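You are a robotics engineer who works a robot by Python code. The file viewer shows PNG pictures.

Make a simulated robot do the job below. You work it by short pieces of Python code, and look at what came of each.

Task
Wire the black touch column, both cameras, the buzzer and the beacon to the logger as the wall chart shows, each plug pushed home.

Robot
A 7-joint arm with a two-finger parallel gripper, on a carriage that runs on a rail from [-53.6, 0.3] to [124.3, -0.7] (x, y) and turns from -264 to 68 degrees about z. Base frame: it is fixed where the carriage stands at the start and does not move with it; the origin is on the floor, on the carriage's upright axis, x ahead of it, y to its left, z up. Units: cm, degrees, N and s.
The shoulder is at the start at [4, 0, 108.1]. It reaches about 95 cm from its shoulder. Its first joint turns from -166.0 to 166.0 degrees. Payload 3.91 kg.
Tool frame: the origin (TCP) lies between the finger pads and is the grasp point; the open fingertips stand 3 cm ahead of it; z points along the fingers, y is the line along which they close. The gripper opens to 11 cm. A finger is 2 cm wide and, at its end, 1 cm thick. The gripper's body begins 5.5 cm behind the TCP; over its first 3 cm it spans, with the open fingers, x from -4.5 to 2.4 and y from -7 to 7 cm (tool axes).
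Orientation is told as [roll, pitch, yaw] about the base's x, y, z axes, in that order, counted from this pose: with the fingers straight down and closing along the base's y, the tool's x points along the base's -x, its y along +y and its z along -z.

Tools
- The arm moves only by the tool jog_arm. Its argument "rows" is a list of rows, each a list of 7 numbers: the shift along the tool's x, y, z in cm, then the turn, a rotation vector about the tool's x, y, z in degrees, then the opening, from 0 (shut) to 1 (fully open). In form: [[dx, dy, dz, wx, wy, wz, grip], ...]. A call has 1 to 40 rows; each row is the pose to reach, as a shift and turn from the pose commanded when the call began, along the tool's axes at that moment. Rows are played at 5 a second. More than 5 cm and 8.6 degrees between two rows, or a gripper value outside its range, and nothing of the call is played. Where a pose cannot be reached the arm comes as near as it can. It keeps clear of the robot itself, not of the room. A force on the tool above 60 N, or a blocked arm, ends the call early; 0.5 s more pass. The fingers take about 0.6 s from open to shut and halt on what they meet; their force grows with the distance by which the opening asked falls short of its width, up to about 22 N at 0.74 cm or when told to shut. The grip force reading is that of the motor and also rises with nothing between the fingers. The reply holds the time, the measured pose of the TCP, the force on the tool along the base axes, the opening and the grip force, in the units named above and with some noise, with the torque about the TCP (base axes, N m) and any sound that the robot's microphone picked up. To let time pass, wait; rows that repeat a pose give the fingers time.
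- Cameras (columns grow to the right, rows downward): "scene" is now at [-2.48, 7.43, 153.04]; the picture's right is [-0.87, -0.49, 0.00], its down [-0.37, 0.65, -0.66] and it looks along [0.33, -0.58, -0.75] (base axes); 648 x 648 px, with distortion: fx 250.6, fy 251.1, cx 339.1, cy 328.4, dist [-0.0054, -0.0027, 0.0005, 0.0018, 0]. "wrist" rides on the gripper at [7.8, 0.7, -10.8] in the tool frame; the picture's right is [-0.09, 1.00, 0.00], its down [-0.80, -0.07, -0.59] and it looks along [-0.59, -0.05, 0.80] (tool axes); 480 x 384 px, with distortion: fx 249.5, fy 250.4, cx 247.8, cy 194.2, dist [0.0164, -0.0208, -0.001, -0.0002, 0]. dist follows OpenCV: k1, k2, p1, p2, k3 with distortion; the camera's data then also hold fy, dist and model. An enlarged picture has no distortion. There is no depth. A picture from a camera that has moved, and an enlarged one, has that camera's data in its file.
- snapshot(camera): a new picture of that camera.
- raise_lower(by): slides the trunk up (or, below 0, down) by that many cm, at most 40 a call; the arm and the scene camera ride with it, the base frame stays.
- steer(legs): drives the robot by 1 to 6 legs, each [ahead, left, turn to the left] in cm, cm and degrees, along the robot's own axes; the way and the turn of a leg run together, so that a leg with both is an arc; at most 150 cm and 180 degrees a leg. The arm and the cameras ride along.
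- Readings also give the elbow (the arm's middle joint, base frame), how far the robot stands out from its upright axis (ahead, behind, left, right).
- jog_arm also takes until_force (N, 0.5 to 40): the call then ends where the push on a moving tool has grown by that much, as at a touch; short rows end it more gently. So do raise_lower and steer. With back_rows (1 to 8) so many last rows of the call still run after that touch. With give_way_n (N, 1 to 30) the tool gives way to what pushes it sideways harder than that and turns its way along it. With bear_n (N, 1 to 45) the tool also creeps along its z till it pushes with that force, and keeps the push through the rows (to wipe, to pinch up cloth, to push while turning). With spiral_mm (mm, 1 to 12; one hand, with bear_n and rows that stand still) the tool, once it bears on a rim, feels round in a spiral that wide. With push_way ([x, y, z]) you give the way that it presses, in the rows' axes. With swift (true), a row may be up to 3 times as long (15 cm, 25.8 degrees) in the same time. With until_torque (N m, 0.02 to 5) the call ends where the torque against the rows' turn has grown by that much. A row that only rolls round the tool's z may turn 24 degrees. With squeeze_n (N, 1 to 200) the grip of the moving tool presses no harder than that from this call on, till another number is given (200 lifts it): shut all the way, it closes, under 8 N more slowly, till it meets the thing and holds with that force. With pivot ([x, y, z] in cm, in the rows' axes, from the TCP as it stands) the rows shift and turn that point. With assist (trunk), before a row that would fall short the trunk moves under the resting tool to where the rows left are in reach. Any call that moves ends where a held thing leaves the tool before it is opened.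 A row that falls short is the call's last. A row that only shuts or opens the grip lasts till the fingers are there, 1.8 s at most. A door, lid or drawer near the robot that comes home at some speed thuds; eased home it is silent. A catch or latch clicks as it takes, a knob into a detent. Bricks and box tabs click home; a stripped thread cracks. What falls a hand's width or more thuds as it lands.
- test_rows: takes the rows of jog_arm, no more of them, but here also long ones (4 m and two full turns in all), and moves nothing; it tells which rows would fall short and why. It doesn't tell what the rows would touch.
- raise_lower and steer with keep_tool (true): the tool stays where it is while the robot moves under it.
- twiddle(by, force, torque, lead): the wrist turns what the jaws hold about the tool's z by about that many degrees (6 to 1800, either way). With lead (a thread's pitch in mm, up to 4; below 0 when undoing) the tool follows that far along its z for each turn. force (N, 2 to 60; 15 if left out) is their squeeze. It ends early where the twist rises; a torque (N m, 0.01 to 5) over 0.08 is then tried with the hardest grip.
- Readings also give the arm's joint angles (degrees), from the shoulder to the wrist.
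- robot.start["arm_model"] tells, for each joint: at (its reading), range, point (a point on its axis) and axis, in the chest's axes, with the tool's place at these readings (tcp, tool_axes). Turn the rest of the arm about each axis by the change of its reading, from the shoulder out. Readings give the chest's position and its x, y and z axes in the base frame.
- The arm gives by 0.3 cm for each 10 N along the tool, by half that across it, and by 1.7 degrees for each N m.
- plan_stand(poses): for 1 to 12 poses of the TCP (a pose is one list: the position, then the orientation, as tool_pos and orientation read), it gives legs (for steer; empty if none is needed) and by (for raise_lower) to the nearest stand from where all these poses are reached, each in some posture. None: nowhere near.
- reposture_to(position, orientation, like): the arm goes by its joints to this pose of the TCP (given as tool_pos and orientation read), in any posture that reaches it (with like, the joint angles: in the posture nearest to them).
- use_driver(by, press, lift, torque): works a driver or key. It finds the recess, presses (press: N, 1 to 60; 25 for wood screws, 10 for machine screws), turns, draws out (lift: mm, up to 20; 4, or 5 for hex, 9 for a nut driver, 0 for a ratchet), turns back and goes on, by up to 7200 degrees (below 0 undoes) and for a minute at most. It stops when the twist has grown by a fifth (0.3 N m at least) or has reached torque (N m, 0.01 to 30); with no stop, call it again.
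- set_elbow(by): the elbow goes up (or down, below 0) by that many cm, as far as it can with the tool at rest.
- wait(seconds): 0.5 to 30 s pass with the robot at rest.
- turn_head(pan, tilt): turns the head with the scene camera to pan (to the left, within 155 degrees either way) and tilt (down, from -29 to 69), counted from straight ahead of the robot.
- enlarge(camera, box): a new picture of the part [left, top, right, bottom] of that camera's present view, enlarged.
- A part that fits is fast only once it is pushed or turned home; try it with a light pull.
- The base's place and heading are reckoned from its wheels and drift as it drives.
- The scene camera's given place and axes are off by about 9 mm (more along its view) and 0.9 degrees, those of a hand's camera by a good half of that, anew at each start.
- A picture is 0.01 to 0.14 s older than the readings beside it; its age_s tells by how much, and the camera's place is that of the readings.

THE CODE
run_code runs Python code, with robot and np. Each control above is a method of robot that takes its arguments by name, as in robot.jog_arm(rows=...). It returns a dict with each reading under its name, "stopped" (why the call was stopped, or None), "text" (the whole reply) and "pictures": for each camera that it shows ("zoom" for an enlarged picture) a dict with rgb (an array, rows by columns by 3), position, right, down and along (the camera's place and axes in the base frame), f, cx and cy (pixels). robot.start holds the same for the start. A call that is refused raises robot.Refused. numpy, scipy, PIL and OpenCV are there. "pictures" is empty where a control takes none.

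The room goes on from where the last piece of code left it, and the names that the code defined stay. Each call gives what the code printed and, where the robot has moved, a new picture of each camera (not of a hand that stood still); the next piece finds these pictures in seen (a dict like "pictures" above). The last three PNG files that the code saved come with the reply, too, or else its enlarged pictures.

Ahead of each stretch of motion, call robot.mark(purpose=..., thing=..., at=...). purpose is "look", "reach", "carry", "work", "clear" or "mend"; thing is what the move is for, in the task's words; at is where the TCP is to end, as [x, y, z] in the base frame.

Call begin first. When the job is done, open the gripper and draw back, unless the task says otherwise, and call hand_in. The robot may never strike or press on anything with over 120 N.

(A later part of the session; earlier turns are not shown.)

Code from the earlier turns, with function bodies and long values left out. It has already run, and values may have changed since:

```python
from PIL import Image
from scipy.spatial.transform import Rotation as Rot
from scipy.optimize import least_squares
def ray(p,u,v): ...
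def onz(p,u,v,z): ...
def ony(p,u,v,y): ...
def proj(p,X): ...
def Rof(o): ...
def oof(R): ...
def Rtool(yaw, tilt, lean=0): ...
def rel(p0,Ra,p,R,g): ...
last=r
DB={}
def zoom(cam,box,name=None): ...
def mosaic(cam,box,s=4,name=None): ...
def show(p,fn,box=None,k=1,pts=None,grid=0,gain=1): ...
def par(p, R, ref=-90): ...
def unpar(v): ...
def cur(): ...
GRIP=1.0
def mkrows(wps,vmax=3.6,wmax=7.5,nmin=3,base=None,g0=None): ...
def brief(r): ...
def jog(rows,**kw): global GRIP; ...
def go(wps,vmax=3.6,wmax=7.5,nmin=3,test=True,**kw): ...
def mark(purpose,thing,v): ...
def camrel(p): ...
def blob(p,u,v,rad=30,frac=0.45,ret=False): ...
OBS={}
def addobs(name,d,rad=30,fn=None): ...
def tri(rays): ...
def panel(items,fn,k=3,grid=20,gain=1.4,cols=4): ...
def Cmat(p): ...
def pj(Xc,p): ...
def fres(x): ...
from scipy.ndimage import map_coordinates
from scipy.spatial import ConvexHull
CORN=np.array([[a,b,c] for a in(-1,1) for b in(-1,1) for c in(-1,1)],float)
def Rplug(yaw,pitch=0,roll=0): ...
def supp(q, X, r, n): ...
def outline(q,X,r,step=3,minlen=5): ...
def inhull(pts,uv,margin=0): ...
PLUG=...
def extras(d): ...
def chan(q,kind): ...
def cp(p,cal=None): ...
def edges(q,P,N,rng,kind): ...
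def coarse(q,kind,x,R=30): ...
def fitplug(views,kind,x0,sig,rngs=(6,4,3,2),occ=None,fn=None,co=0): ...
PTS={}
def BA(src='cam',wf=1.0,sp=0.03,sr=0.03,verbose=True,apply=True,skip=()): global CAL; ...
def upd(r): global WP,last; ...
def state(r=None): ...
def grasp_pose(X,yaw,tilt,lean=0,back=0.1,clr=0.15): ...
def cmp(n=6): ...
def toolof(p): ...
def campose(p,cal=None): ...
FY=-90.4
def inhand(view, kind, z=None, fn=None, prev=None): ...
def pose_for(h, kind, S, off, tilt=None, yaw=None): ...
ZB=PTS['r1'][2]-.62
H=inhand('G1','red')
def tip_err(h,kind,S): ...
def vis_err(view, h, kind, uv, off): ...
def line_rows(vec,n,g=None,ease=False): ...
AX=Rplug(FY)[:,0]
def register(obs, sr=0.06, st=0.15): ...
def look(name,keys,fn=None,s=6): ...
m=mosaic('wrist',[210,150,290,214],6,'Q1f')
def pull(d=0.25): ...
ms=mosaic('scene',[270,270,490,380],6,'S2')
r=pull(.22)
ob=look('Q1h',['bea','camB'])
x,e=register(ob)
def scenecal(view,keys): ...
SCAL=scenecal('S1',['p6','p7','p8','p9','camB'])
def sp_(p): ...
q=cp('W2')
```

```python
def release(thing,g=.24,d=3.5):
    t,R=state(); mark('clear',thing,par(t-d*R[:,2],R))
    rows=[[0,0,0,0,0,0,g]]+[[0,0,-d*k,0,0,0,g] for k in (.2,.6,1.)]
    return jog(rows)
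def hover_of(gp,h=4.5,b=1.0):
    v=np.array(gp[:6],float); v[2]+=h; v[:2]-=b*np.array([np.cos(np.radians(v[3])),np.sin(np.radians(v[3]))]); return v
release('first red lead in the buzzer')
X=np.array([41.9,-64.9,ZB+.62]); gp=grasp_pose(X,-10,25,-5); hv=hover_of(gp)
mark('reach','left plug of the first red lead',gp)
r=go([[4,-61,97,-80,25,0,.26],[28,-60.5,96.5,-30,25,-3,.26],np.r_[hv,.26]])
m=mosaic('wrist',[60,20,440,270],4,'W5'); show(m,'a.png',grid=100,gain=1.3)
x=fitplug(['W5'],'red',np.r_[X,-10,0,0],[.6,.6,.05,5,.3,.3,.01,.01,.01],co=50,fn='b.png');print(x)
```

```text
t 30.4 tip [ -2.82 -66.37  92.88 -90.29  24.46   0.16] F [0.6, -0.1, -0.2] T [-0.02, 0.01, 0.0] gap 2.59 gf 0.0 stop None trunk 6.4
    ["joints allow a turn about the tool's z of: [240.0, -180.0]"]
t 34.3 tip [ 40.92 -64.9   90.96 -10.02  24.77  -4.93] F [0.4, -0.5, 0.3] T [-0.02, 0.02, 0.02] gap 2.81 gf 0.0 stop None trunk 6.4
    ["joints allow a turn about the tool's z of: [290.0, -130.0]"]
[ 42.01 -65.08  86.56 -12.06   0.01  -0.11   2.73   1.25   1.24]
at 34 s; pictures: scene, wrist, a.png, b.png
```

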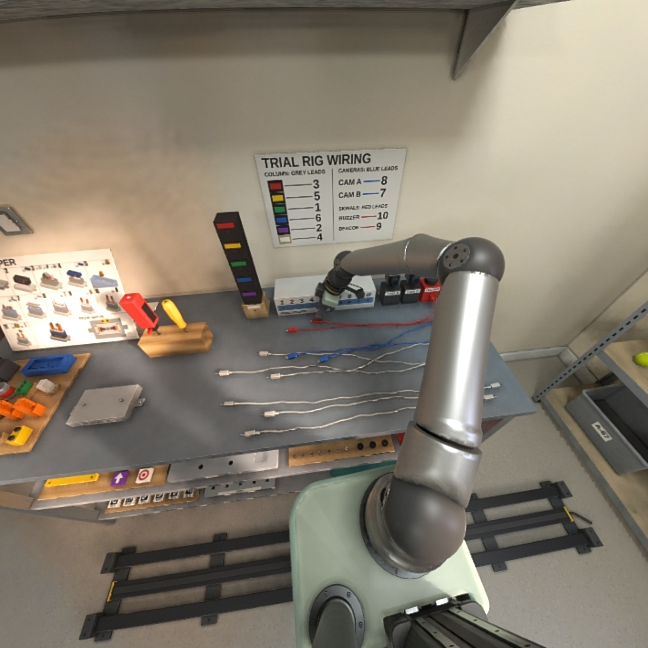

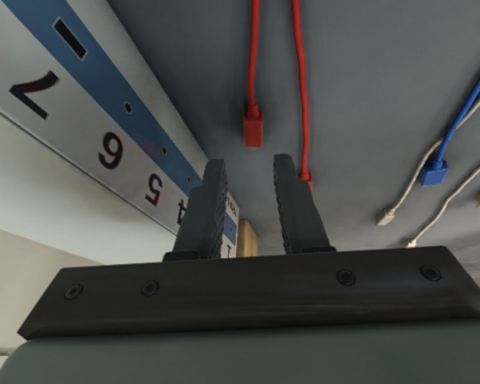

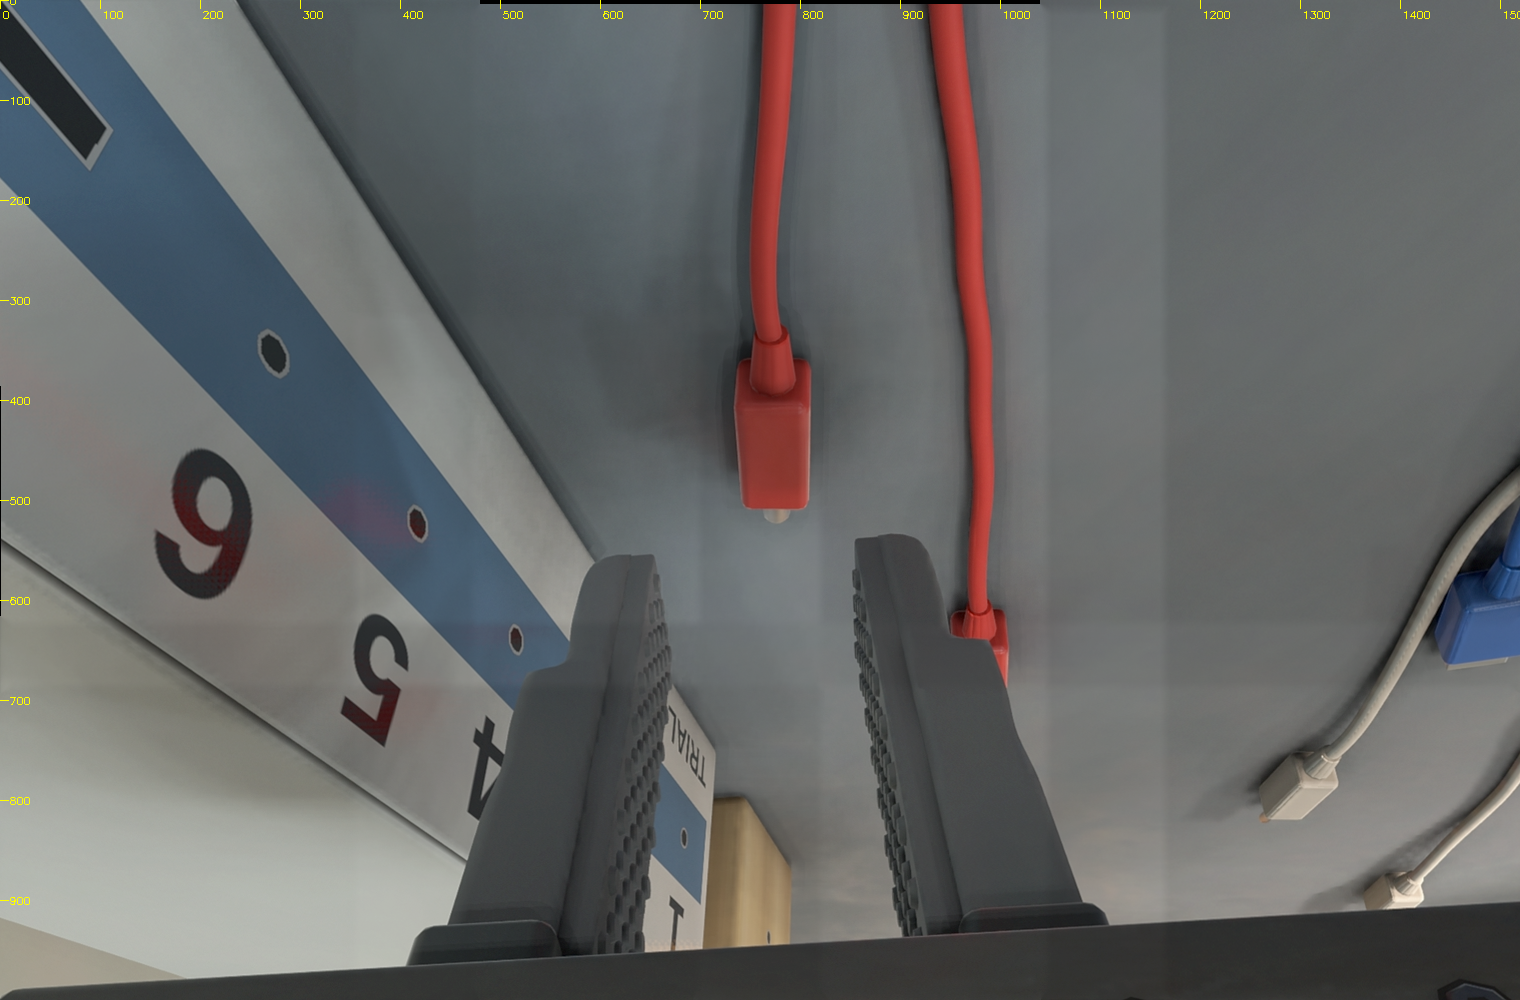

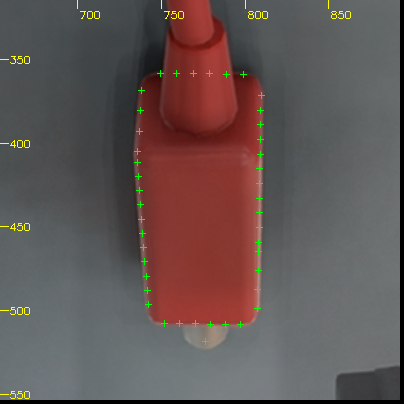

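```python
addobs('W5',dict(p6=(273,353),p5=(417,523),p4=(516,639),p1=(684,837)),36,'a.png')
for k in list(OBS):
    if k[0].startswith('Q1') and not k[0].startswith('Q1e'): del OBS[k]
_=BA('cam',1,sp=.07,sr=.05,verbose=2); ZB=PTS['r1'][2]-.62
x=fitplug(['W5'],'red',np.r_[x[:2],ZB+.62,-12,0,0],[.6,.6,.05,5,.3,.3,.01,.01,.01],co=10);print(x)
x2=fitplug(['W5'],'red',np.r_[x[:2],ZB+.62,-12,0,0],[1,1,1,5,.3,.3,.002,.002,.002],co=10);print('size-based',x2)
```

```text
cam cost 24.5 cal [ 0.11 -0.19  0.59  0.13  0.27 -0.1   0.96  0.07] df -0.0019 sd [0.03 0.02 0.03 0.08 0.08 0.05] rms 0.11 finger 0.57
   ['P1'] [0.04 0.09 0.02 0.   0.01 0.01]
   ['Q1e_bea'] [ 0.01  0.02 -0.02  0.    0.    0.  ]
   ['G1'] [-0.07 -0.01  0.04 -0.    0.   -0.  ]
   ['W3'] [-0.04 -0.05 -0.02 -0.01 -0.02 -0.02]
   ['W2'] [ 0.09 -0.04 -0.01 -0.   -0.02  0.03]
   ['W5'] [-0.03  0.05 -0.06  0.   -0.   -0.  ]
   ['w1a'] [-0.   -0.06  0.06 -0.02  0.02  0.01]
   bea [-10.69 -69.7   89.41]
   buz [ -2.98 -69.74  89.41]
   camB [  4.74 -69.8   89.39]
   p1 [ 53.29 -70.12  89.82]
   p4 [ 42.76 -70.04  89.85]
   p5 [ 39.25 -70.02  89.87]
   p6 [ 35.74 -69.98  89.89]
   p7 [ 32.23 -69.93  89.91]
   p8 [ 28.73 -69.93  89.9 ]
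   p9 [ 25.23 -69.89  89.91]
   r1 [ -2.53 -62.69  86.57]
   r2 [ -2.57 -58.97  86.56]
[ 42.   -65.07  86.57 -12.08   0.01  -0.1    2.73   1.25   1.24]
size-based [ 42.02 -65.08  86.56 -12.08   0.01  -0.1    2.73   1.25   1.24]
at 34 s; pictures: a.png
```

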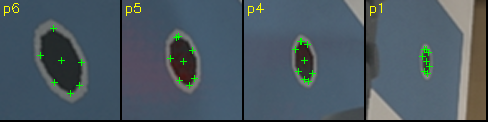

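```python
def inhand(view,kind,z=None,fn=None,prev=None):
    p=DB[view]; t,Rt=toolof(p); v=par(t,Rt); d=PLUG[kind]
    if prev is None:
        x0=np.r_[v[:2],(ZB+d['H']/2 if z is None else z)+d['W']/2*abs(np.sin(np.radians(v[5]))),v[3],0,v[5]]; x=fitplug([view],kind,x0,[.4,.4,.06,.3,.6,.3,.005,.01,.005],co=40,fn=fn)
    else:
        e=Rot.from_matrix(Rt@prev[1]).as_euler('ZYX',degrees=True); x0=np.r_[t+Rt@prev[0],e[0],-e[1],e[2]]
        x=fitplug([view],kind,x0,[.08,.08,.08,.5,1.5,.5,.005,.01,.005],co=10,fn=fn)
    h=(Rt.T@(x[:3]-t),Rt.T@Rplug(*x[3:6])); print('plug',x,'in hand',h[0],'axis',h[1][:,0],'tilt',round(np.degrees(np.arctan2(h[1][2,0],-h[1][0,0])),2)); return h
def grab(gp,kind,name,g=None,fn='g.png'):
    g=GRIP if g is None else g; c=cur(); mid=np.array(gp,float); mid[2]+=1.6
    rows,V=mkrows([np.r_[mid,g],np.r_[gp,g]],vmax=1.0)
    r=jog(rows,until_force=5)
    if r['stopped']: return None
    r=jog([[0,0,0,0,0,0,0]])
    m=mosaic('wrist',[200,125,300,213],6,name); show(m,'gv.png',gain=1.3,grid=100)
    return inhand(name,kind,fn=fn)
gp=grasp_pose(x[:3],x[3],25,-5,clr=.12); print(gp)
H=grab(gp,'red','G2')
```

```text
[ 41.9  -65.05  86.59 -12.08  25.    -5.  ]
t 36.6 tip [ 41.86 -65.14  86.64 -12.13  24.99  -5.29] F [0.4, -1.6, -0.2] T [0.0, 0.02, 0.05] gap 2.8 gf 0.0 stop None trunk 6.4
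    ["joints allow a turn about the tool's z of: [290.0, -140.0]"]
t 37.1 tip [ 41.82 -65.13  86.59 -12.11  25.    -5.33] F [0.2, -0.8, 1.8] T [0.02, -0.01, 0.03] gap 1.19 gf 21.9 stop None trunk 6.4
    ['mean force: [0.1, -0.27, 1.97]', "joints allow a turn about the tool's z of: [290.0, -140.0]"]
plug [ 42.01 -65.17  86.67 -12.07   0.4   -5.57   2.73   1.24   1.24] in hand [-0.21  0.    3.01] axis [-0.91 -0.    0.42] tilt 24.61
at 37 s; pictures: scene, wrist, gv.png, g.png
```

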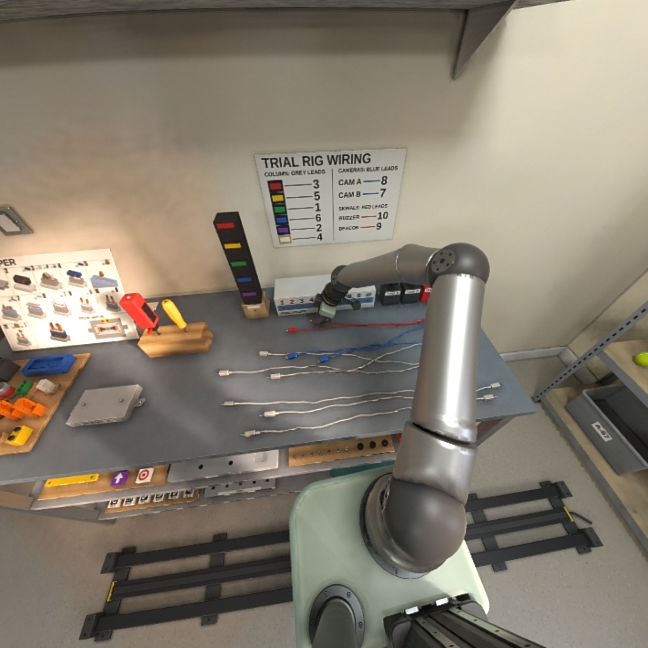

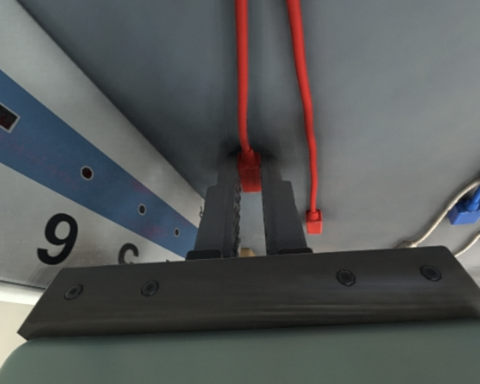

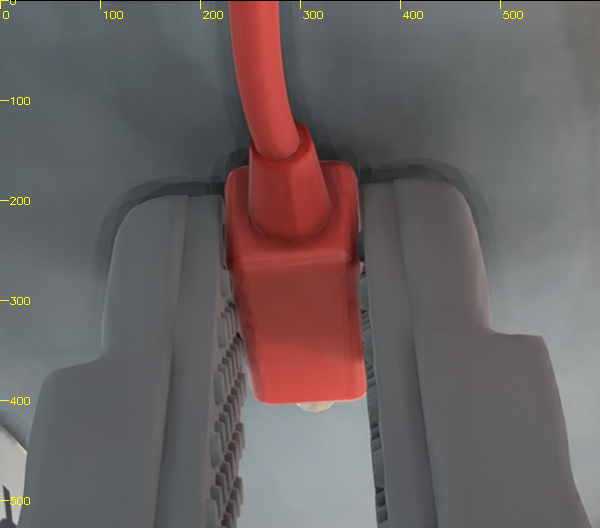

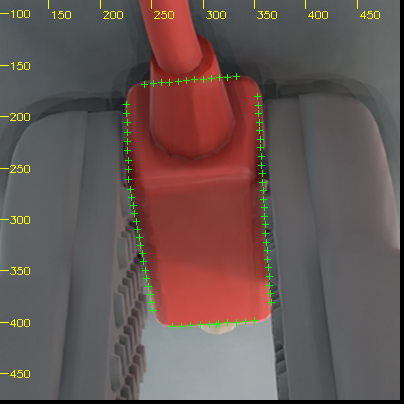

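```python
PTS['p10']=PTS['p9']+[-3.505,.03,0]; PTS['camA']=PTS['camB']+[7.72,-.05,0]
PTS['p2']=PTS['p1']+(PTS['p4']-PTS['p1'])/3; PTS['p3']=PTS['p1']+(PTS['p4']-PTS['p1'])*2/3
def htilt(h): return np.degrees(np.arctan2(h[1][2,0],-h[1][0,0]))
def align(name,h,kind,key,others,fn='a.png'):
    ob=look(name,[key]+others,fn); x,e=register(ob); print('reg',x,'res',e)
    S=ony(cp(ob[0][0]),*OBS[ob[0]],PTS[key][1]-x[1]); print('socket',S,'map',PTS[key]-x[:3],'err',tip_err(h,kind,S)); return S
def handview(name,fn='v.png',box=[190,125,310,245]):
    m=mosaic('wrist',box,6,name); show(m,fn,gain=1.3,grid=100); return m
pre=pose_for(H,'red',PTS['p10'],1.3); print(pre); c=cur()
mark('carry','first red lead to logger port 10',pose_for(H,'red',PTS['p10'],-1))
r=go([c+[-.3,.3,2.0,0,0,0],[35,-61.5,91.5,-35,25,0],[24.5,-61.3,91,-75,25,0],[pre[0],-63.6,90.1,-88,25,0],pre])
S=align('P2',H,'red','p10',['p9','p8','camA']); handview('P2');
```

```text
[ 21.75 -66.    89.84 -90.4   24.61   0.  ]
t 40.7 tip [ 21.72 -65.94  89.49 -90.2   24.6   -0.06] F [0.6, -0.4, -0.5] T [-0.03, 0.01, 0.02] gap 1.18 gf 21.9 stop None trunk 6.4
    ["joints allow a turn about the tool's z of: [230.0, -220.0]"]
reg [-0.01  0.01  0.    0.   -0.02 -0.01] res [-0.15  0.06 -0.03  0.35  0.13  0.04  0.05 -0.47]
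socket [ 21.73 -69.87  89.91] map [ 21.73 -69.87  89.91] err [-1.37 -0.03 -0.34]
at 41 s; pictures: scene, wrist, a.png, v.png
```

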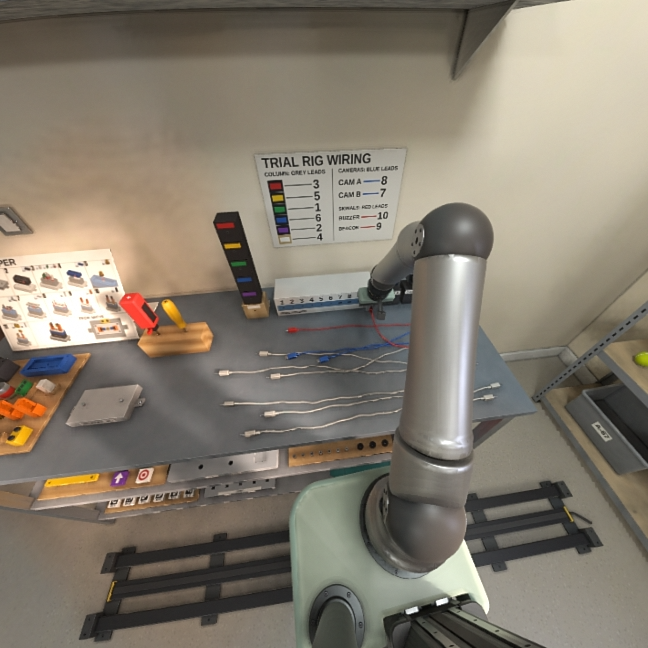

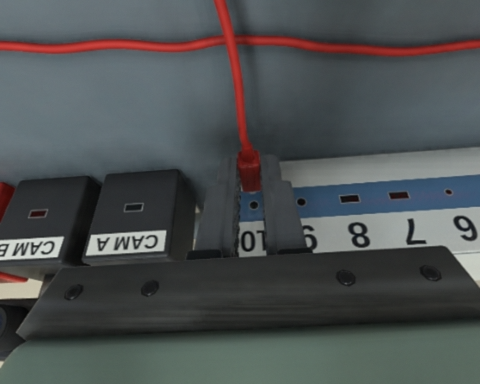

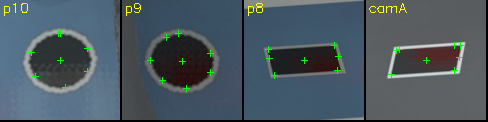

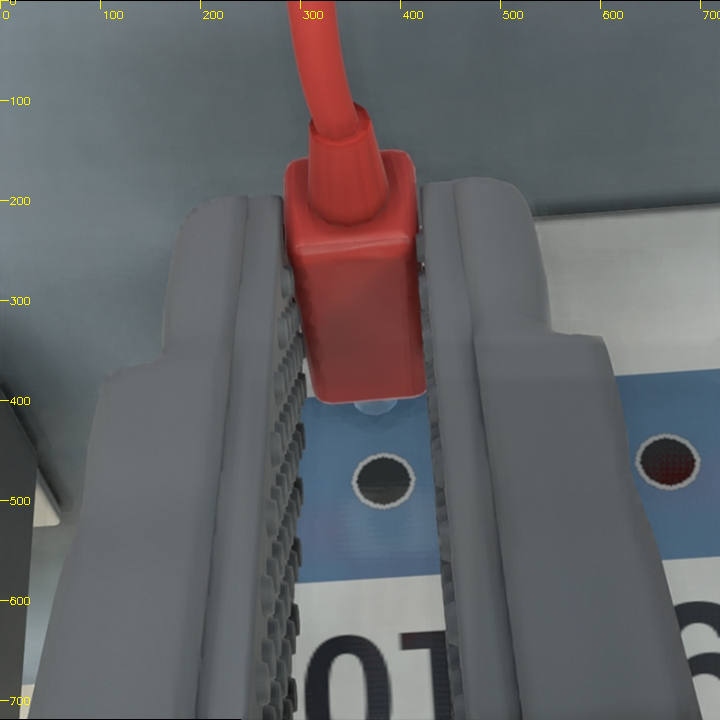

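```python
def refit(view,kind,h,fn=None):
    p=DB[view]; t,Rt=toolof(p); d=PLUG[kind]
    e=Rot.from_matrix(Rt@h[1]).as_euler('ZYX',degrees=True); x0=np.r_[t+Rt@h[0],e[0],-e[1],e[2]]
    x=fitplug([view],kind,x0,[.05,.06,.15,.4,8,.4,.002,.004,.002],rngs=(12,8,5,3,2),fn=fn)
    h2=(Rt.T@(x[:3]-t),Rt.T@Rplug(*x[3:6])); print('plug',x,'in hand',h2[0],'was',h[0],'tilt',round(htilt(h2),2),'was',round(htilt(h),2)); return h2
H0=H; _=refit('G2','red',H0); H=refit('P2','red',H0,'a.png'); print(tip_err(H,'red',S))
Image.fromarray(np.hstack([show(DB['G2'],None,[180,80,420,440],2,gain=1.3),show(DB['P2'],None,[240,80,480,440],2,gain=1.3)])).save('b.png')
```

```text
plug [ 42.04 -65.18  86.62 -11.7    2.56  -5.38   2.73   1.25   1.24] in hand [-0.22 -0.    3.07] was [-0.21  0.    3.01] tilt 22.42 was 24.61
plug [ 21.71 -66.2   89.37 -89.99   9.21  -0.21   2.73   1.24   1.24] in hand [-0.19 -0.01  3.22] was [-0.21  0.    3.01] tilt 15.39 was 24.61
[-1.34 -0.03 -0.17]
at 41 s; pictures: a.png, b.png
```

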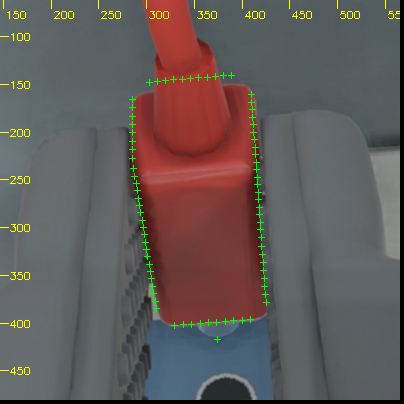

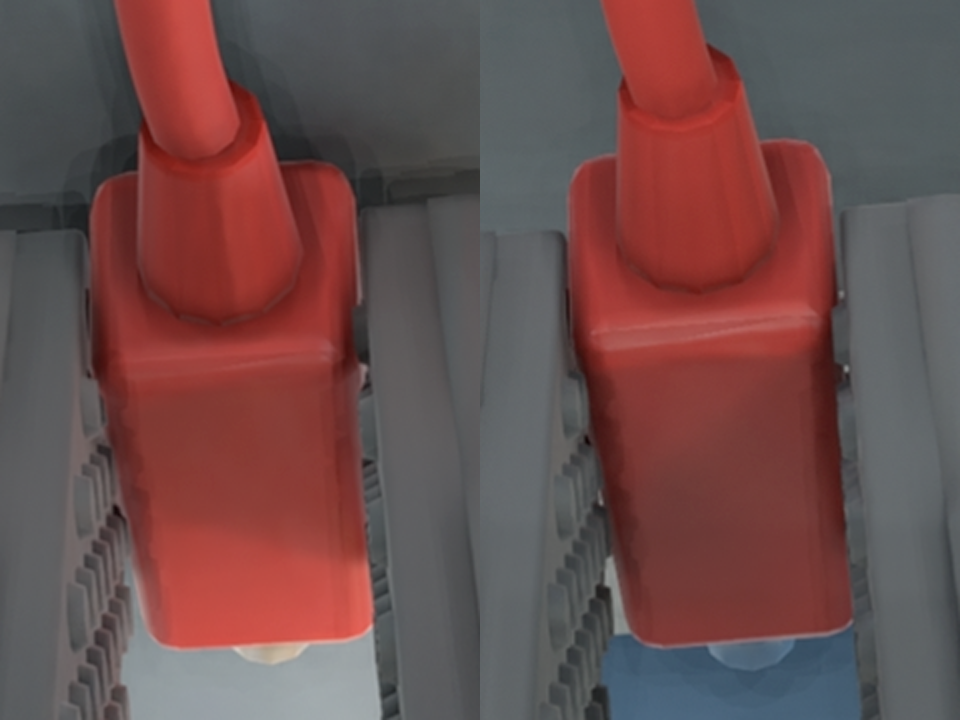

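```python
def outline(q,X,r,step=3,minlen=4):
    uv=np.atleast_2d(proj(q,X)); h=ConvexHull(uv).vertices; P=[];N=[];E=[]; ns=[]
    for a,b in zip(h,np.roll(h,-1)):
        d=uv[b]-uv[a];L=np.linalg.norm(d); n=np.array([d[1],-d[0]])/L; ns.append(n)
        if L<minlen: continue
        sp=supp(q,X[[a,b]],r,n[None])[0]-uv[[a,b]]@n
        for s_ in np.linspace(0,1,max(2,int(L/step))):
            P.append(uv[a]+s_*d+n*(sp[0]+s_*(sp[1]-sp[0])));N.append(n);E.append((a,b,s_))
    for i,a in enumerate(h):
        a0=np.arctan2(ns[i-1][1],ns[i-1][0]); da=(np.arctan2(ns[i][1],ns[i][0])-a0)%(2*np.pi); rp=r*q['f']/((X[a]-q['position'])@q['along'])
        for an in a0+np.linspace(0,da,int(da*rp/step)+2)[1:-1]:
            n=np.array([np.cos(an),np.sin(an)]); P.append(uv[a]+n*(supp(q,X[[a]],r,n[None])[0,0]-uv[a]@n));N.append(n);E.append((a,a,0))
    return np.array(P),np.array(N),np.array(E)
def extras(d):
    a=np.linspace(0,2*np.pi,12,endpoint=False); ring=lambda x,ry,rz:np.c_[np.full(12,x),ry*np.cos(a),rz*np.sin(a)]
    rel_=np.r_[ring(-d['L']/2,.39,.39),ring(-d['L']/2-1.3,.31,.31)]
    if 'wp' in d: pin=CORN*[d['lp']/2,d['wp']/2,d['rp']]+[d['L']/2+d['lp']/2,0,0]
    else: pin=np.r_[ring(d['L']/2,d['rp'],d['rp']),ring(d['L']/2+d['lp'],d['rp'],d['rp'])]
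    return rel_,pin
def score(q,kind,x):
    d=PLUG[kind]; P,N,E=outline(q,x[:3]+(CORN*(x[6:9]/2-d['r']))@Rplug(*x[3:6]).T,d['r'],step=2); ok=~inhull(P,proj(q,x[:3]+extras(d)[0]@Rplug(*x[3:6]).T),2)
    _,g=edges(q,P[ok],N[ok],1,kind); return np.clip(g,0,50).mean()
def refit(view,kind,h,fn=None):
    p=DB[view]; t,Rt=toolof(p); d=PLUG[kind]; best=[]
    e=Rot.from_matrix(Rt@h[1]).as_euler('ZYX',degrees=True); piv=np.array([d['L']/2*.7,0,d['H']/2])
    for dp in (-3,0,3,6,9,13):
        R1=Rplug(e[0],-e[1],e[2]);R2=Rplug(e[0],-e[1]+dp,e[2]); x0=np.r_[t+Rt@h[0]+R1@piv-R2@piv,e[0],-e[1]+dp,e[2]]
        x=fitplug([view],kind,x0,[.06,.06,.08,.4,5,.4,.002,.004,.002],rngs=(5,3,2)); best.append((score(cp(view),kind,x),x))
    print([(round(float(s_),1),round(float(x[4]),1)) for s_,x in best]); x=max(best,key=lambda b:b[0])[1]
    if fn: fitplug([view],kind,x,[1e-4]*9,rngs=(1,),fn=fn)
    h2=(Rt.T@(x[:3]-t),Rt.T@Rplug(*x[3:6])); print('plug',x,'in hand',h2[0],'was',h[0],'tilt',round(htilt(h2),2),'was',round(htilt(h),2)); return h2
for rr in (.1,.15,.2):
    PLUG['red']['r']=rr; x=fitplug(['W3'],'red',np.r_[PTS['r1'],176.4,0,0],[.3,.3,.05,2,.2,.2,.1,.1,.1],co=10); print(rr,x,score(cp('W3'),'red',x))
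    x=fitplug(['W5'],'red',np.r_[42,-65.07,86.57,-12,0,0],[.3,.3,.05,2,.2,.2,.1,.1,.1],co=10); print(rr,x,score(cp('W5'),'red',x))
PLUG['red']['r']=.15
Ha=refit('G2','red',H0,'a.png'); H=refit('P2','red',H0,'b.png'); print(tip_err(H,'red',S))
```

```text
0.1 [ -2.56 -62.63  86.57 176.48  -0.    -0.01   2.68   1.26   1.23] 47.110367
0.1 [ 42.01 -65.07  86.57 -11.98  -0.01  -0.01   2.73   1.24   1.17] 42.766262
0.15 [ -2.55 -62.64  86.58 176.48   0.     0.     2.72   1.27   1.27] 47.11238
0.15 [ 42.01 -65.07  86.57 -12.08  -0.01  -0.02   2.77   1.25   1.2 ] 42.708332
0.2 [ -2.54 -62.64  86.58 176.5    0.01  -0.     2.76   1.27   1.3 ] 47.068195
0.2 [ 42.   -65.07  86.57 -12.17  -0.    -0.04   2.81   1.26   1.24] 42.645134
[(35.9, 0.3), (37.2, 0.9), (37.2, 0.8), (37.0, 1.1), (36.5, 1.4), (36.3, 1.8)]
plug [ 42.05 -65.18  86.64 -11.71   0.93  -5.07   2.73   1.25   1.24] in hand [-0.23  0.    3.06] was [-0.21  0.    3.01] tilt 24.04 was 24.61
[(38.2, 3.1), (41.4, 4.2), (41.2, 4.5), (40.9, 4.9), (40.7, 5.2), (40.4, 5.6)]
plug [ 21.72 -66.21  89.43 -90.01   4.17  -0.2    2.73   1.24   1.24] in hand [-0.22 -0.    3.16] was [-0.21  0.    3.01] tilt 20.43 was 24.61
[-1.31 -0.02 -0.31]
at 41 s; pictures: a.png, b.png
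```

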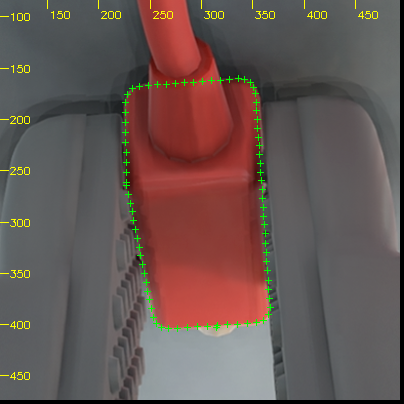

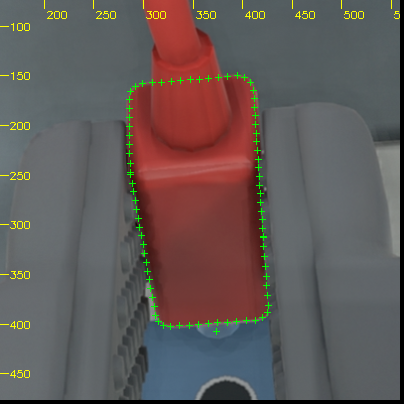

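```python
def near(name,h,kind,key,S,others,off=.4):
    r=go([pose_for(h,kind,S,off)],vmax=.4,wmax=2,nmin=3,test=False)
    ob=look(name,others,'a.png'); x,e=register(ob); S2=PTS[key]-x[:3]; print('reg',x,'res',e,'err',tip_err(h,kind,S2)); return S2
def push(h,kind,S,force=22,over=1.1):
    e=tip_err(h,kind,S); Rf=Rplug(FY); lp=PLUG[kind]['lp']; t,R=state(); tot=-e[0]+lp+over; n=int(np.ceil(tot/.25)); rows=[]
    for i in range(1,n+1):
        a=tot*i/n; k=min(1,a/max(-e[0]-.15,.2)); v=Rf@np.array([a,-e[1]*k,-e[2]*k]); rows.append(list(map(float,np.r_[R.T@v,0,0,0,0])))
    return jog(rows,until_force=force)
def depth(name,h,kind,key,others):
    ob=look(name,others); x,e=register(ob); err=tip_err(h,kind,PTS[key]-x[:3]); print('depth',err,'res',np.abs(e).max().round(1)); return err
mark('work','first red lead into logger port 10',pose_for(H,'red',S,-1))
S2=near('Q2',H,'red','p10',S,['p9','p8','camA'])
handview('Q2v'); H2=refit('Q2v','red',H); e=tip_err(H2,'red',S2); print(e)
if np.hypot(e[1],e[2])<.2 and abs(htilt(H2)-htilt(H))<1.5:
    r=push(H2,'red',S2); depth('R2',H2,'red','p10',['p9','p8','camA']); handview('R2v','w.png')
```

```text
t 42.1 tip [ 21.76 -66.91  90.19 -90.67  20.34   0.08] F [-0.1, 0.2, -0.4] T [-0.01, 0.01, 0.01] gap 1.18 gf 21.8 stop None trunk 6.4
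    ["joints allow a turn about the tool's z of: [230.0, -210.0]"]
reg [-0.09  0.02  0.04 -0.   -0.   -0.01] res [ 0.    0.02 -0.01  0.11 -0.07 -0.11] err [-0.34 -0.08  0.23]
[(39.3, -0.6), (40.0, -0.3), (40.5, 0.0), (40.7, 0.4), (39.5, 1.3), (39.7, 1.3)]
plug [ 21.75 -67.23  90.06 -90.76   0.43  -0.28   2.73   1.25   1.24] in hand [-0.26 -0.01  3.23] was [-0.22 -0.    3.16] tilt 19.91 was 20.43
[-0.28 -0.1   0.2 ]
at 42 s; pictures: scene, wrist, a.png, v.png
```

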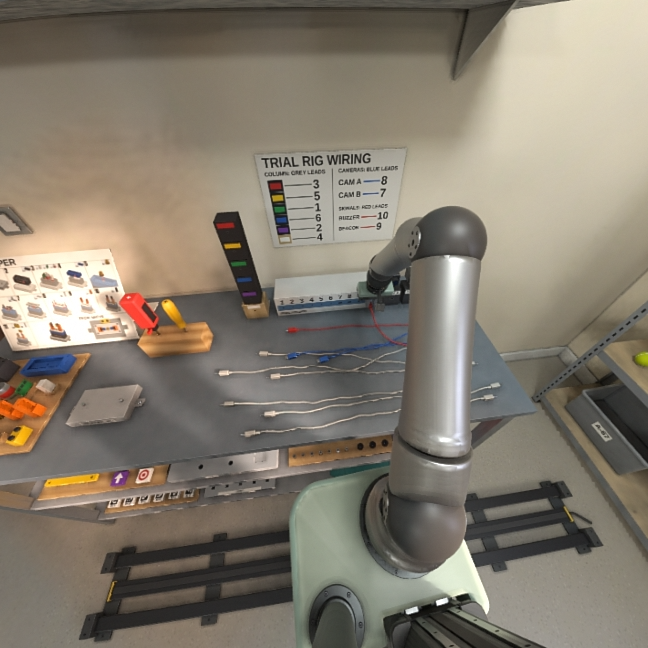

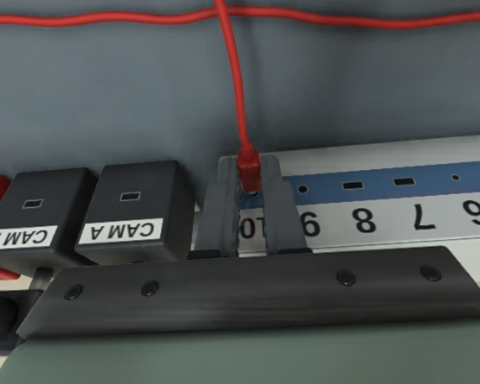

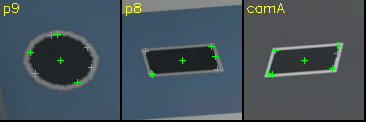

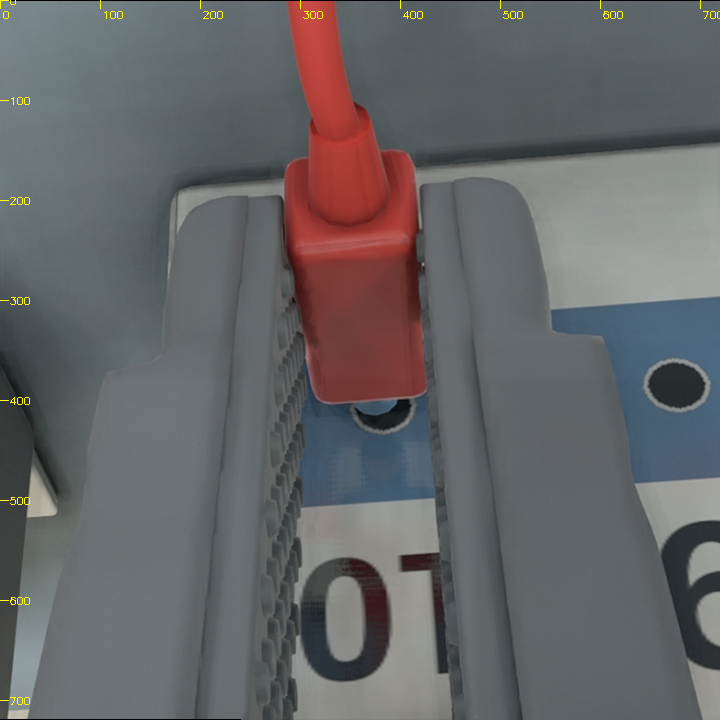

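```python
H=H2
r=push(H,'red',S2,force=8,over=.2); e=depth('R2',H,'red','p10',['p9','p8','camA'])
if e[0]>.3:
    r=jog(line_rows(AX*(1-e[0]+1.0),6),until_force=22); e=depth('R2b',H,'red','p10',['p9','p8','camA'])
handview('R2v','w.png'); _=refit('R2v','red',H)
```

```text
t 43.9 tip [ 21.73 -67.82  90.07 -90.61  20.62   0.1 ] F [-0.3, -0.2, 2.3] T [-0.06, -0.01, 0.0] gap 1.18 gf 21.7 stop stopped in row 6: the force on the tool changed by as much as was asked; the commanded pose now lies on the row's line, as far along as the tool got trunk 6.4
    ["joints allow a turn about the tool's z of: [220.0, -210.0]", "stopped in row 6: the force on the tool changed by as much as was asked; the commanded pose now lies on the row's line, as far along as the tool got"]
depth [ 0.6  -0.01 -0.06] res 0.1
t 45.9 tip [ 21.8  -68.32  90.05 -90.52  19.34   0.06] F [0.6, 4.7, 3.3] T [0.05, 0.01, 0.01] gap 1.18 gf 22.3 stop stopped in row 6: the force on the tool changed by as much as was asked; the commanded pose now lies on the row's line, as far along as the tool got trunk 6.4
    ["joints allow a turn about the tool's z of: [220.0, -210.0]", 'heard: snap', "stopped in row 6: the force on the tool changed by as much as was asked; the commanded pose now lies on the row's line, as far along as the tool got"]
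depth [ 1.1  -0.01 -0.11] res 0.6
[(37.2, 1.4), (37.1, 1.7), (36.8, 2.0), (36.4, 2.3), (36.4, 2.7), (36.3, 2.7)]
plug [ 21.79 -68.65  89.93 -90.6    1.4   -0.17   2.73   1.25   1.24] in hand [-0.27 -0.01  3.22] was [-0.26 -0.01  3.23] tilt 17.93 was 19.91
at 46 s; pictures: scene, wrist, w.png
```

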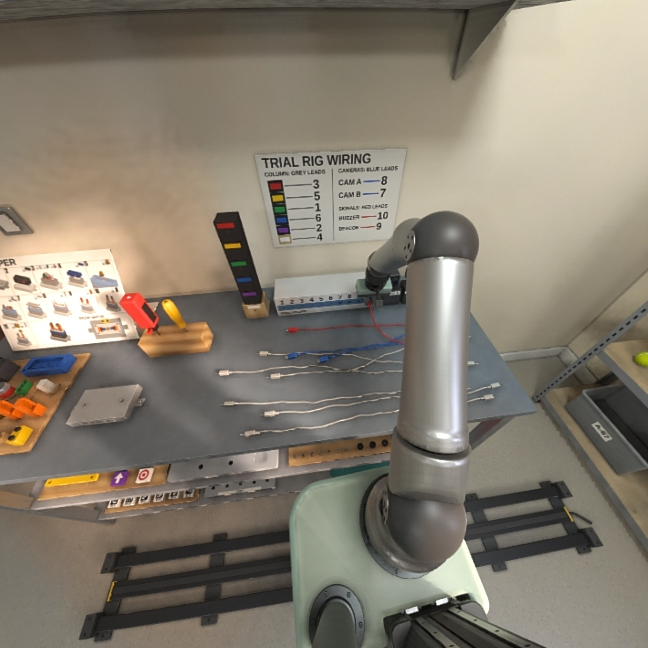

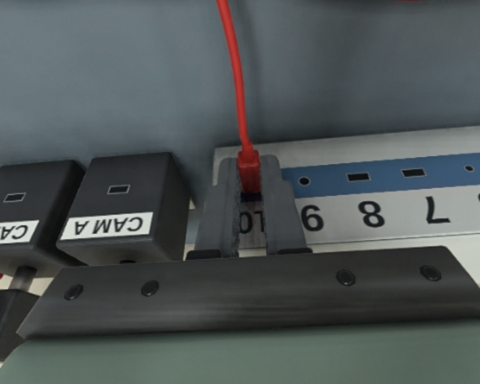

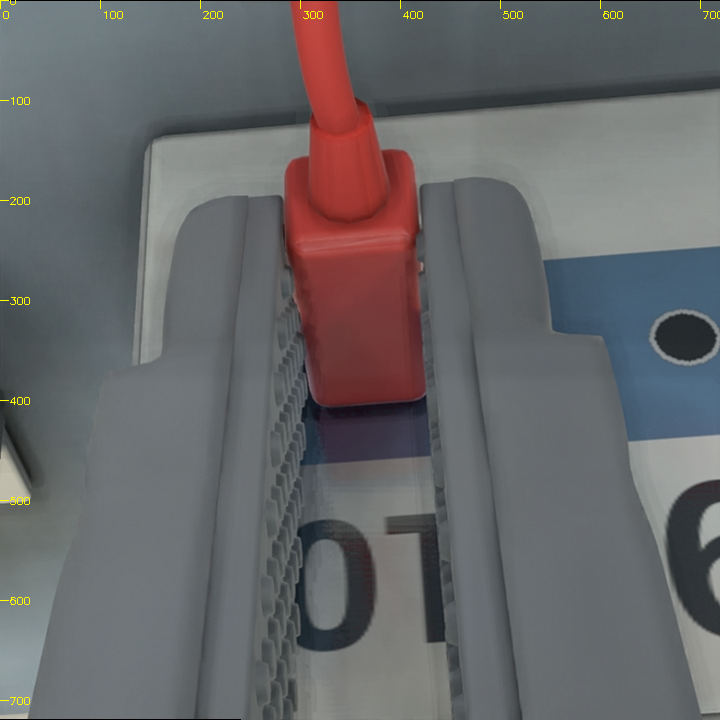

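```python
def check(name,h,kind,key,others,d=None):
    d=np.clip(.36+.03*last['wrist_force'][1],.3,.55) if d is None else d
    r=pull(d); e=depth(name,h,kind,key,others); F=r.get('mean force',r['wrist_force']); return e,F
e,F=check('T2',H,'red','p10',['p9','p8','camA'])
assert e[0]>.95 and F[1]<-1.5
release('first red lead in port 10')
X=PTS['r2'].copy(); gp=grasp_pose(X,-182.5,15,0,clr=.45); hv=hover_of(gp,5,1.5)
mark('reach','right plug of the second red lead',gp)
r=go([[16,-62,96.5,-115,18,0,.26],[3,-59.3,95.5,-172,15,0,.26],np.r_[hv,.26]])
m=mosaic('wrist',[60,0,440,270],4,'W6'); show(m,'a.png',grid=100,gain=1.3)
x=fitplug(['W6'],'red',np.r_[X,177.5,0,0],[.6,.6,.05,5,.3,.3,.01,.01,.01],co=50,fn='b.png');print(x)
```

```text
t 46.8 tip [ 21.74 -68.28  90.   -90.59  20.87  -0.05] F [-1.6, -9.5, -0.9] T [-0.26, 0.0, -0.06] gap 1.18 gf 21.9 stop None trunk 6.4
    ['mean force: [-1.51, -8.68, -0.93]', "joints allow a turn about the tool's z of: [220.0, -210.0]"]
depth [ 1.05 -0.01 -0.09] res 0.1
t 48.8 tip [ 21.7  -66.63  93.24 -90.67  20.47  -0.03] F [0.2, -0.4, 0.6] T [0.02, -0.04, 0.04] gap 2.68 gf 0.0 stop None trunk 6.4
    ["joints allow a turn about the tool's z of: [220.0, -210.0]"]
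t 52.5 tip [  -0.88  -59.11   91.53 -182.55   14.8    -0.23] F [0.6, -0.5, -0.9] T [0.0, -0.02, 0.03] gap 2.81 gf 0.1 stop None trunk 6.4
    ["joints allow a turn about the tool's z of: [140.0, -270.0]"]
[ -2.54 -59.04  86.6  177.85  -0.04   0.38   2.73   1.27   1.24]
at 52 s; pictures: scene, wrist, a.png, b.png
```

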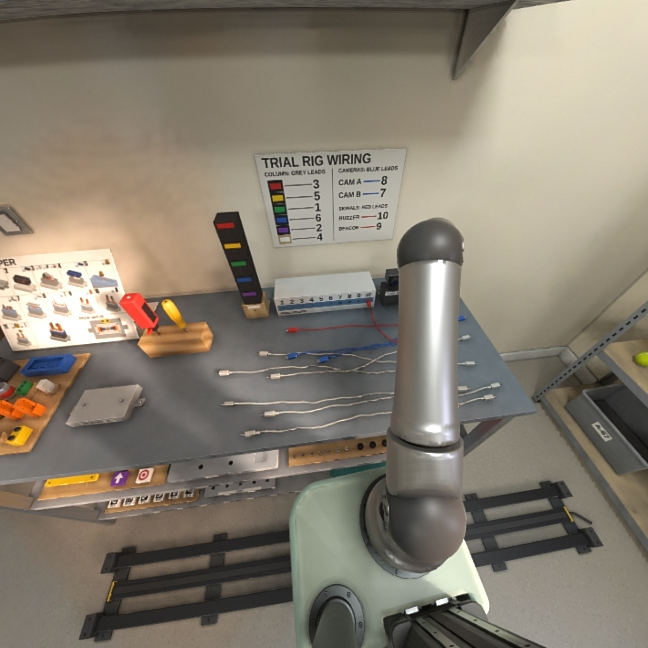

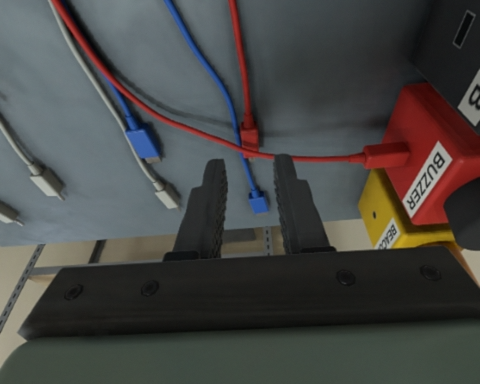

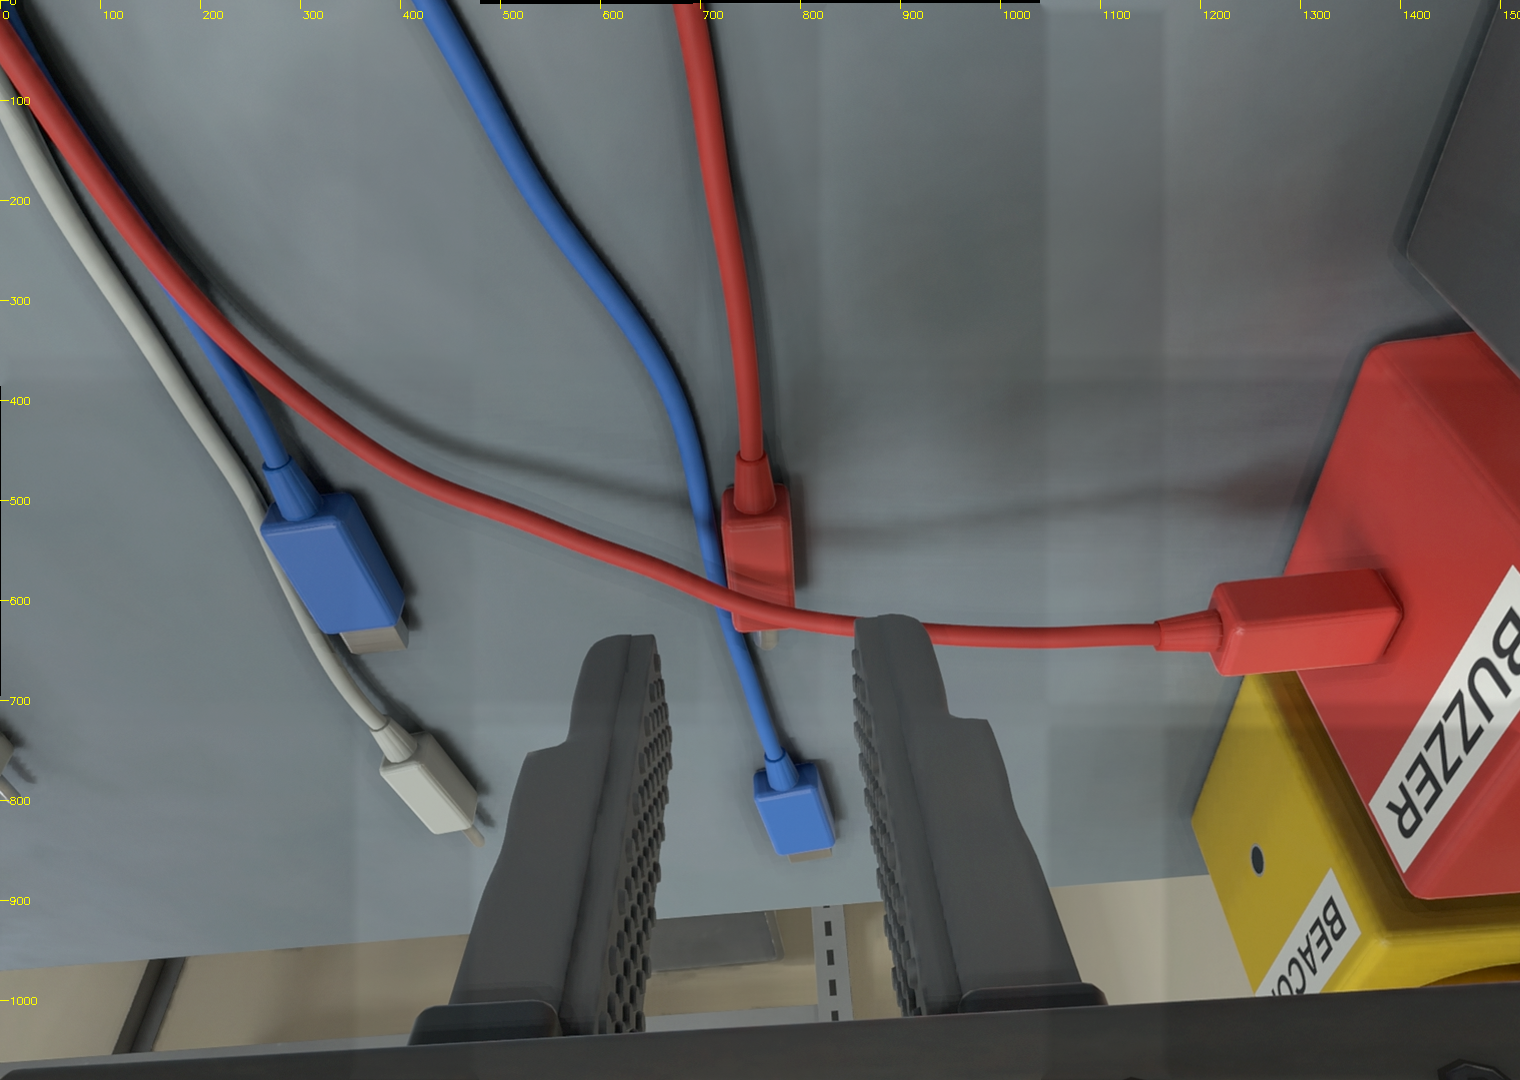

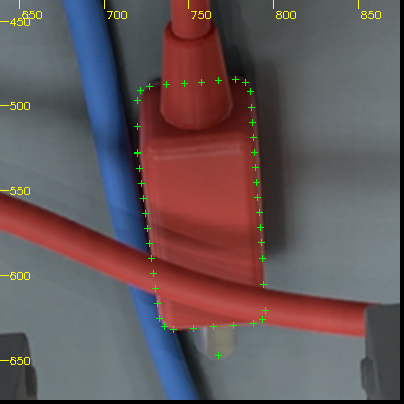

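```python
q=cp('W6')
for z in (87.3,87.8,88.3,88.8): print(z,onz(q,760,612,z),onz(q,660,572,z),onz(q,950,636,z))
def width(q,kind,u,v,n):
    n=np.array(n,float);n/=np.linalg.norm(n); s_=np.arange(-25,25,.1); I=map_coordinates(chan(q,kind),[v+s_*n[1],u+s_*n[0]],order=1); th=(np.median(np.r_[I[:30],I[-30:]])+I.max())/2; return (I>th).sum()*.1
w0=width(q,'red',745,400,(1,0)); X0_=onz(q,745,400,ZB+.3); z0=(X0_-q['position'])@q['along']; print('dia',w0*z0/1000)
for u,v,n in ((660,572,(-.37,.93)),(830,622,(-.1,1)),(1000,638,(0,1)),(1130,635,(0,1))):
    w=width(q,'red',u,v,n); o,d=ray(q,u,v); print(u,v,w,o+d*(z0*w0/w)/(d@q['along']))
for uv in ((640,325),(680,410),(700,500),(720,600),(740,680)): print('blue',onz(q,*uv,ZB+.2))
print('blue dia',width(q,'blue',690,450,(1,-.2))*((onz(q,690,450,ZB+.2)-q['position'])@q['along'])/1000)
xb=fitplug(['W6'],'red',[-3,-68.36,89.41,-90.4,0,0],[.1,.3,.1,1,1,1,.01,.01,.01],co=14,fn='b.png');print(xb)
```

```text
87.3 [ -3.25 -58.97  87.3 ] [ -1.98 -57.2   87.3 ] [ -4.45 -62.73  87.3 ]
87.8 [ -2.81 -59.01  87.8 ] [ -1.58 -57.3   87.8 ] [ -3.97 -62.65  87.8 ]
88.3 [ -2.36 -59.04  88.3 ] [ -1.17 -57.4   88.3 ] [ -3.48 -62.56  88.3 ]
88.8 [ -1.91 -59.08  88.8 ] [ -0.77 -57.5   88.8 ] [ -3.   -62.48  88.8 ]
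dia 0.40028864801584085
660 572 20.200000000000003 [ -2.5  -57.08  86.65]
830 622 20.1 [ -3.61 -60.32  87.42]
1000 638 20.6 [ -3.88 -63.57  88.09]
1130 635 21.0 [ -3.89 -65.97  88.37]
blue [  2.21 -57.66  86.15]
blue [  0.61 -58.03  86.15]
blue [ -1.3  -58.07  86.15]
blue [ -3.82 -58.08  86.15]
blue [ -6.26 -58.18  86.15]
blue dia 0.4072450316397699
[ -2.88 -68.39  89.47 -89.18   1.23   0.04   2.75   1.23   1.22]
at 52 s; pictures: b.png
```

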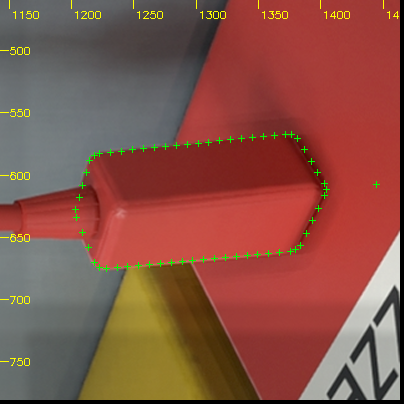

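```python
gp=grasp_pose(x[:3],x[3]-360,15,0,back=.15,clr=.45); print(gp)
dv=-Rplug(gp[3])[:,0]
W=lambda b,z,g=.22:np.r_[gp[:2]+b*dv[:2],gp[2]+z,gp[3:6],g]
rows,V=mkrows([W(2.9,2.4),W(2.8,.7),W(1.7,.1),W(0,0)],vmax=.9); print(V[:,:3].T)
r=jog(rows,until_force=4)
m=mosaic('wrist',[170,110,330,238],6,'G3a'); show(m,'a.png',gain=1.3,grid=100)
x3=fitplug(['G3a'],'red',x[:6],[.3,.3,.3,2,.3,.3,.002,.002,.002],co=30,fn='b.png');print(x3, cur()[:3]-x3[:3])
```

```text
[  -2.39  -59.05   86.65 -182.15   15.      0.  ]
[[ -0.77  -0.38   0.12   0.45   0.5    0.45   0.03  -0.83  -1.67  -2.23  -2.39]
 [-59.12 -59.13 -59.14 -59.15 -59.15 -59.15 -59.14 -59.1  -59.07 -59.05 -59.05]
 [ 91.42  91.    90.32  89.5   88.6   87.71  86.99  86.74  86.67  86.65  86.65]]
t 56.2 tip [  -2.49  -59.11   86.67 -182.02   14.79    0.15] F [0.0, 0.4, 0.0] T [0.04, 0.0, 0.02] gap 2.45 gf 0.1 stop None trunk 6.4
    ["joints allow a turn about the tool's z of: [140.0, -280.0]"]
[ -2.37 -58.93  86.74 177.8   -0.56   1.06   2.73   1.25   1.24] [-0.12 -0.19 -0.07]
at 56 s; pictures: scene, wrist, a.png, b.png
```

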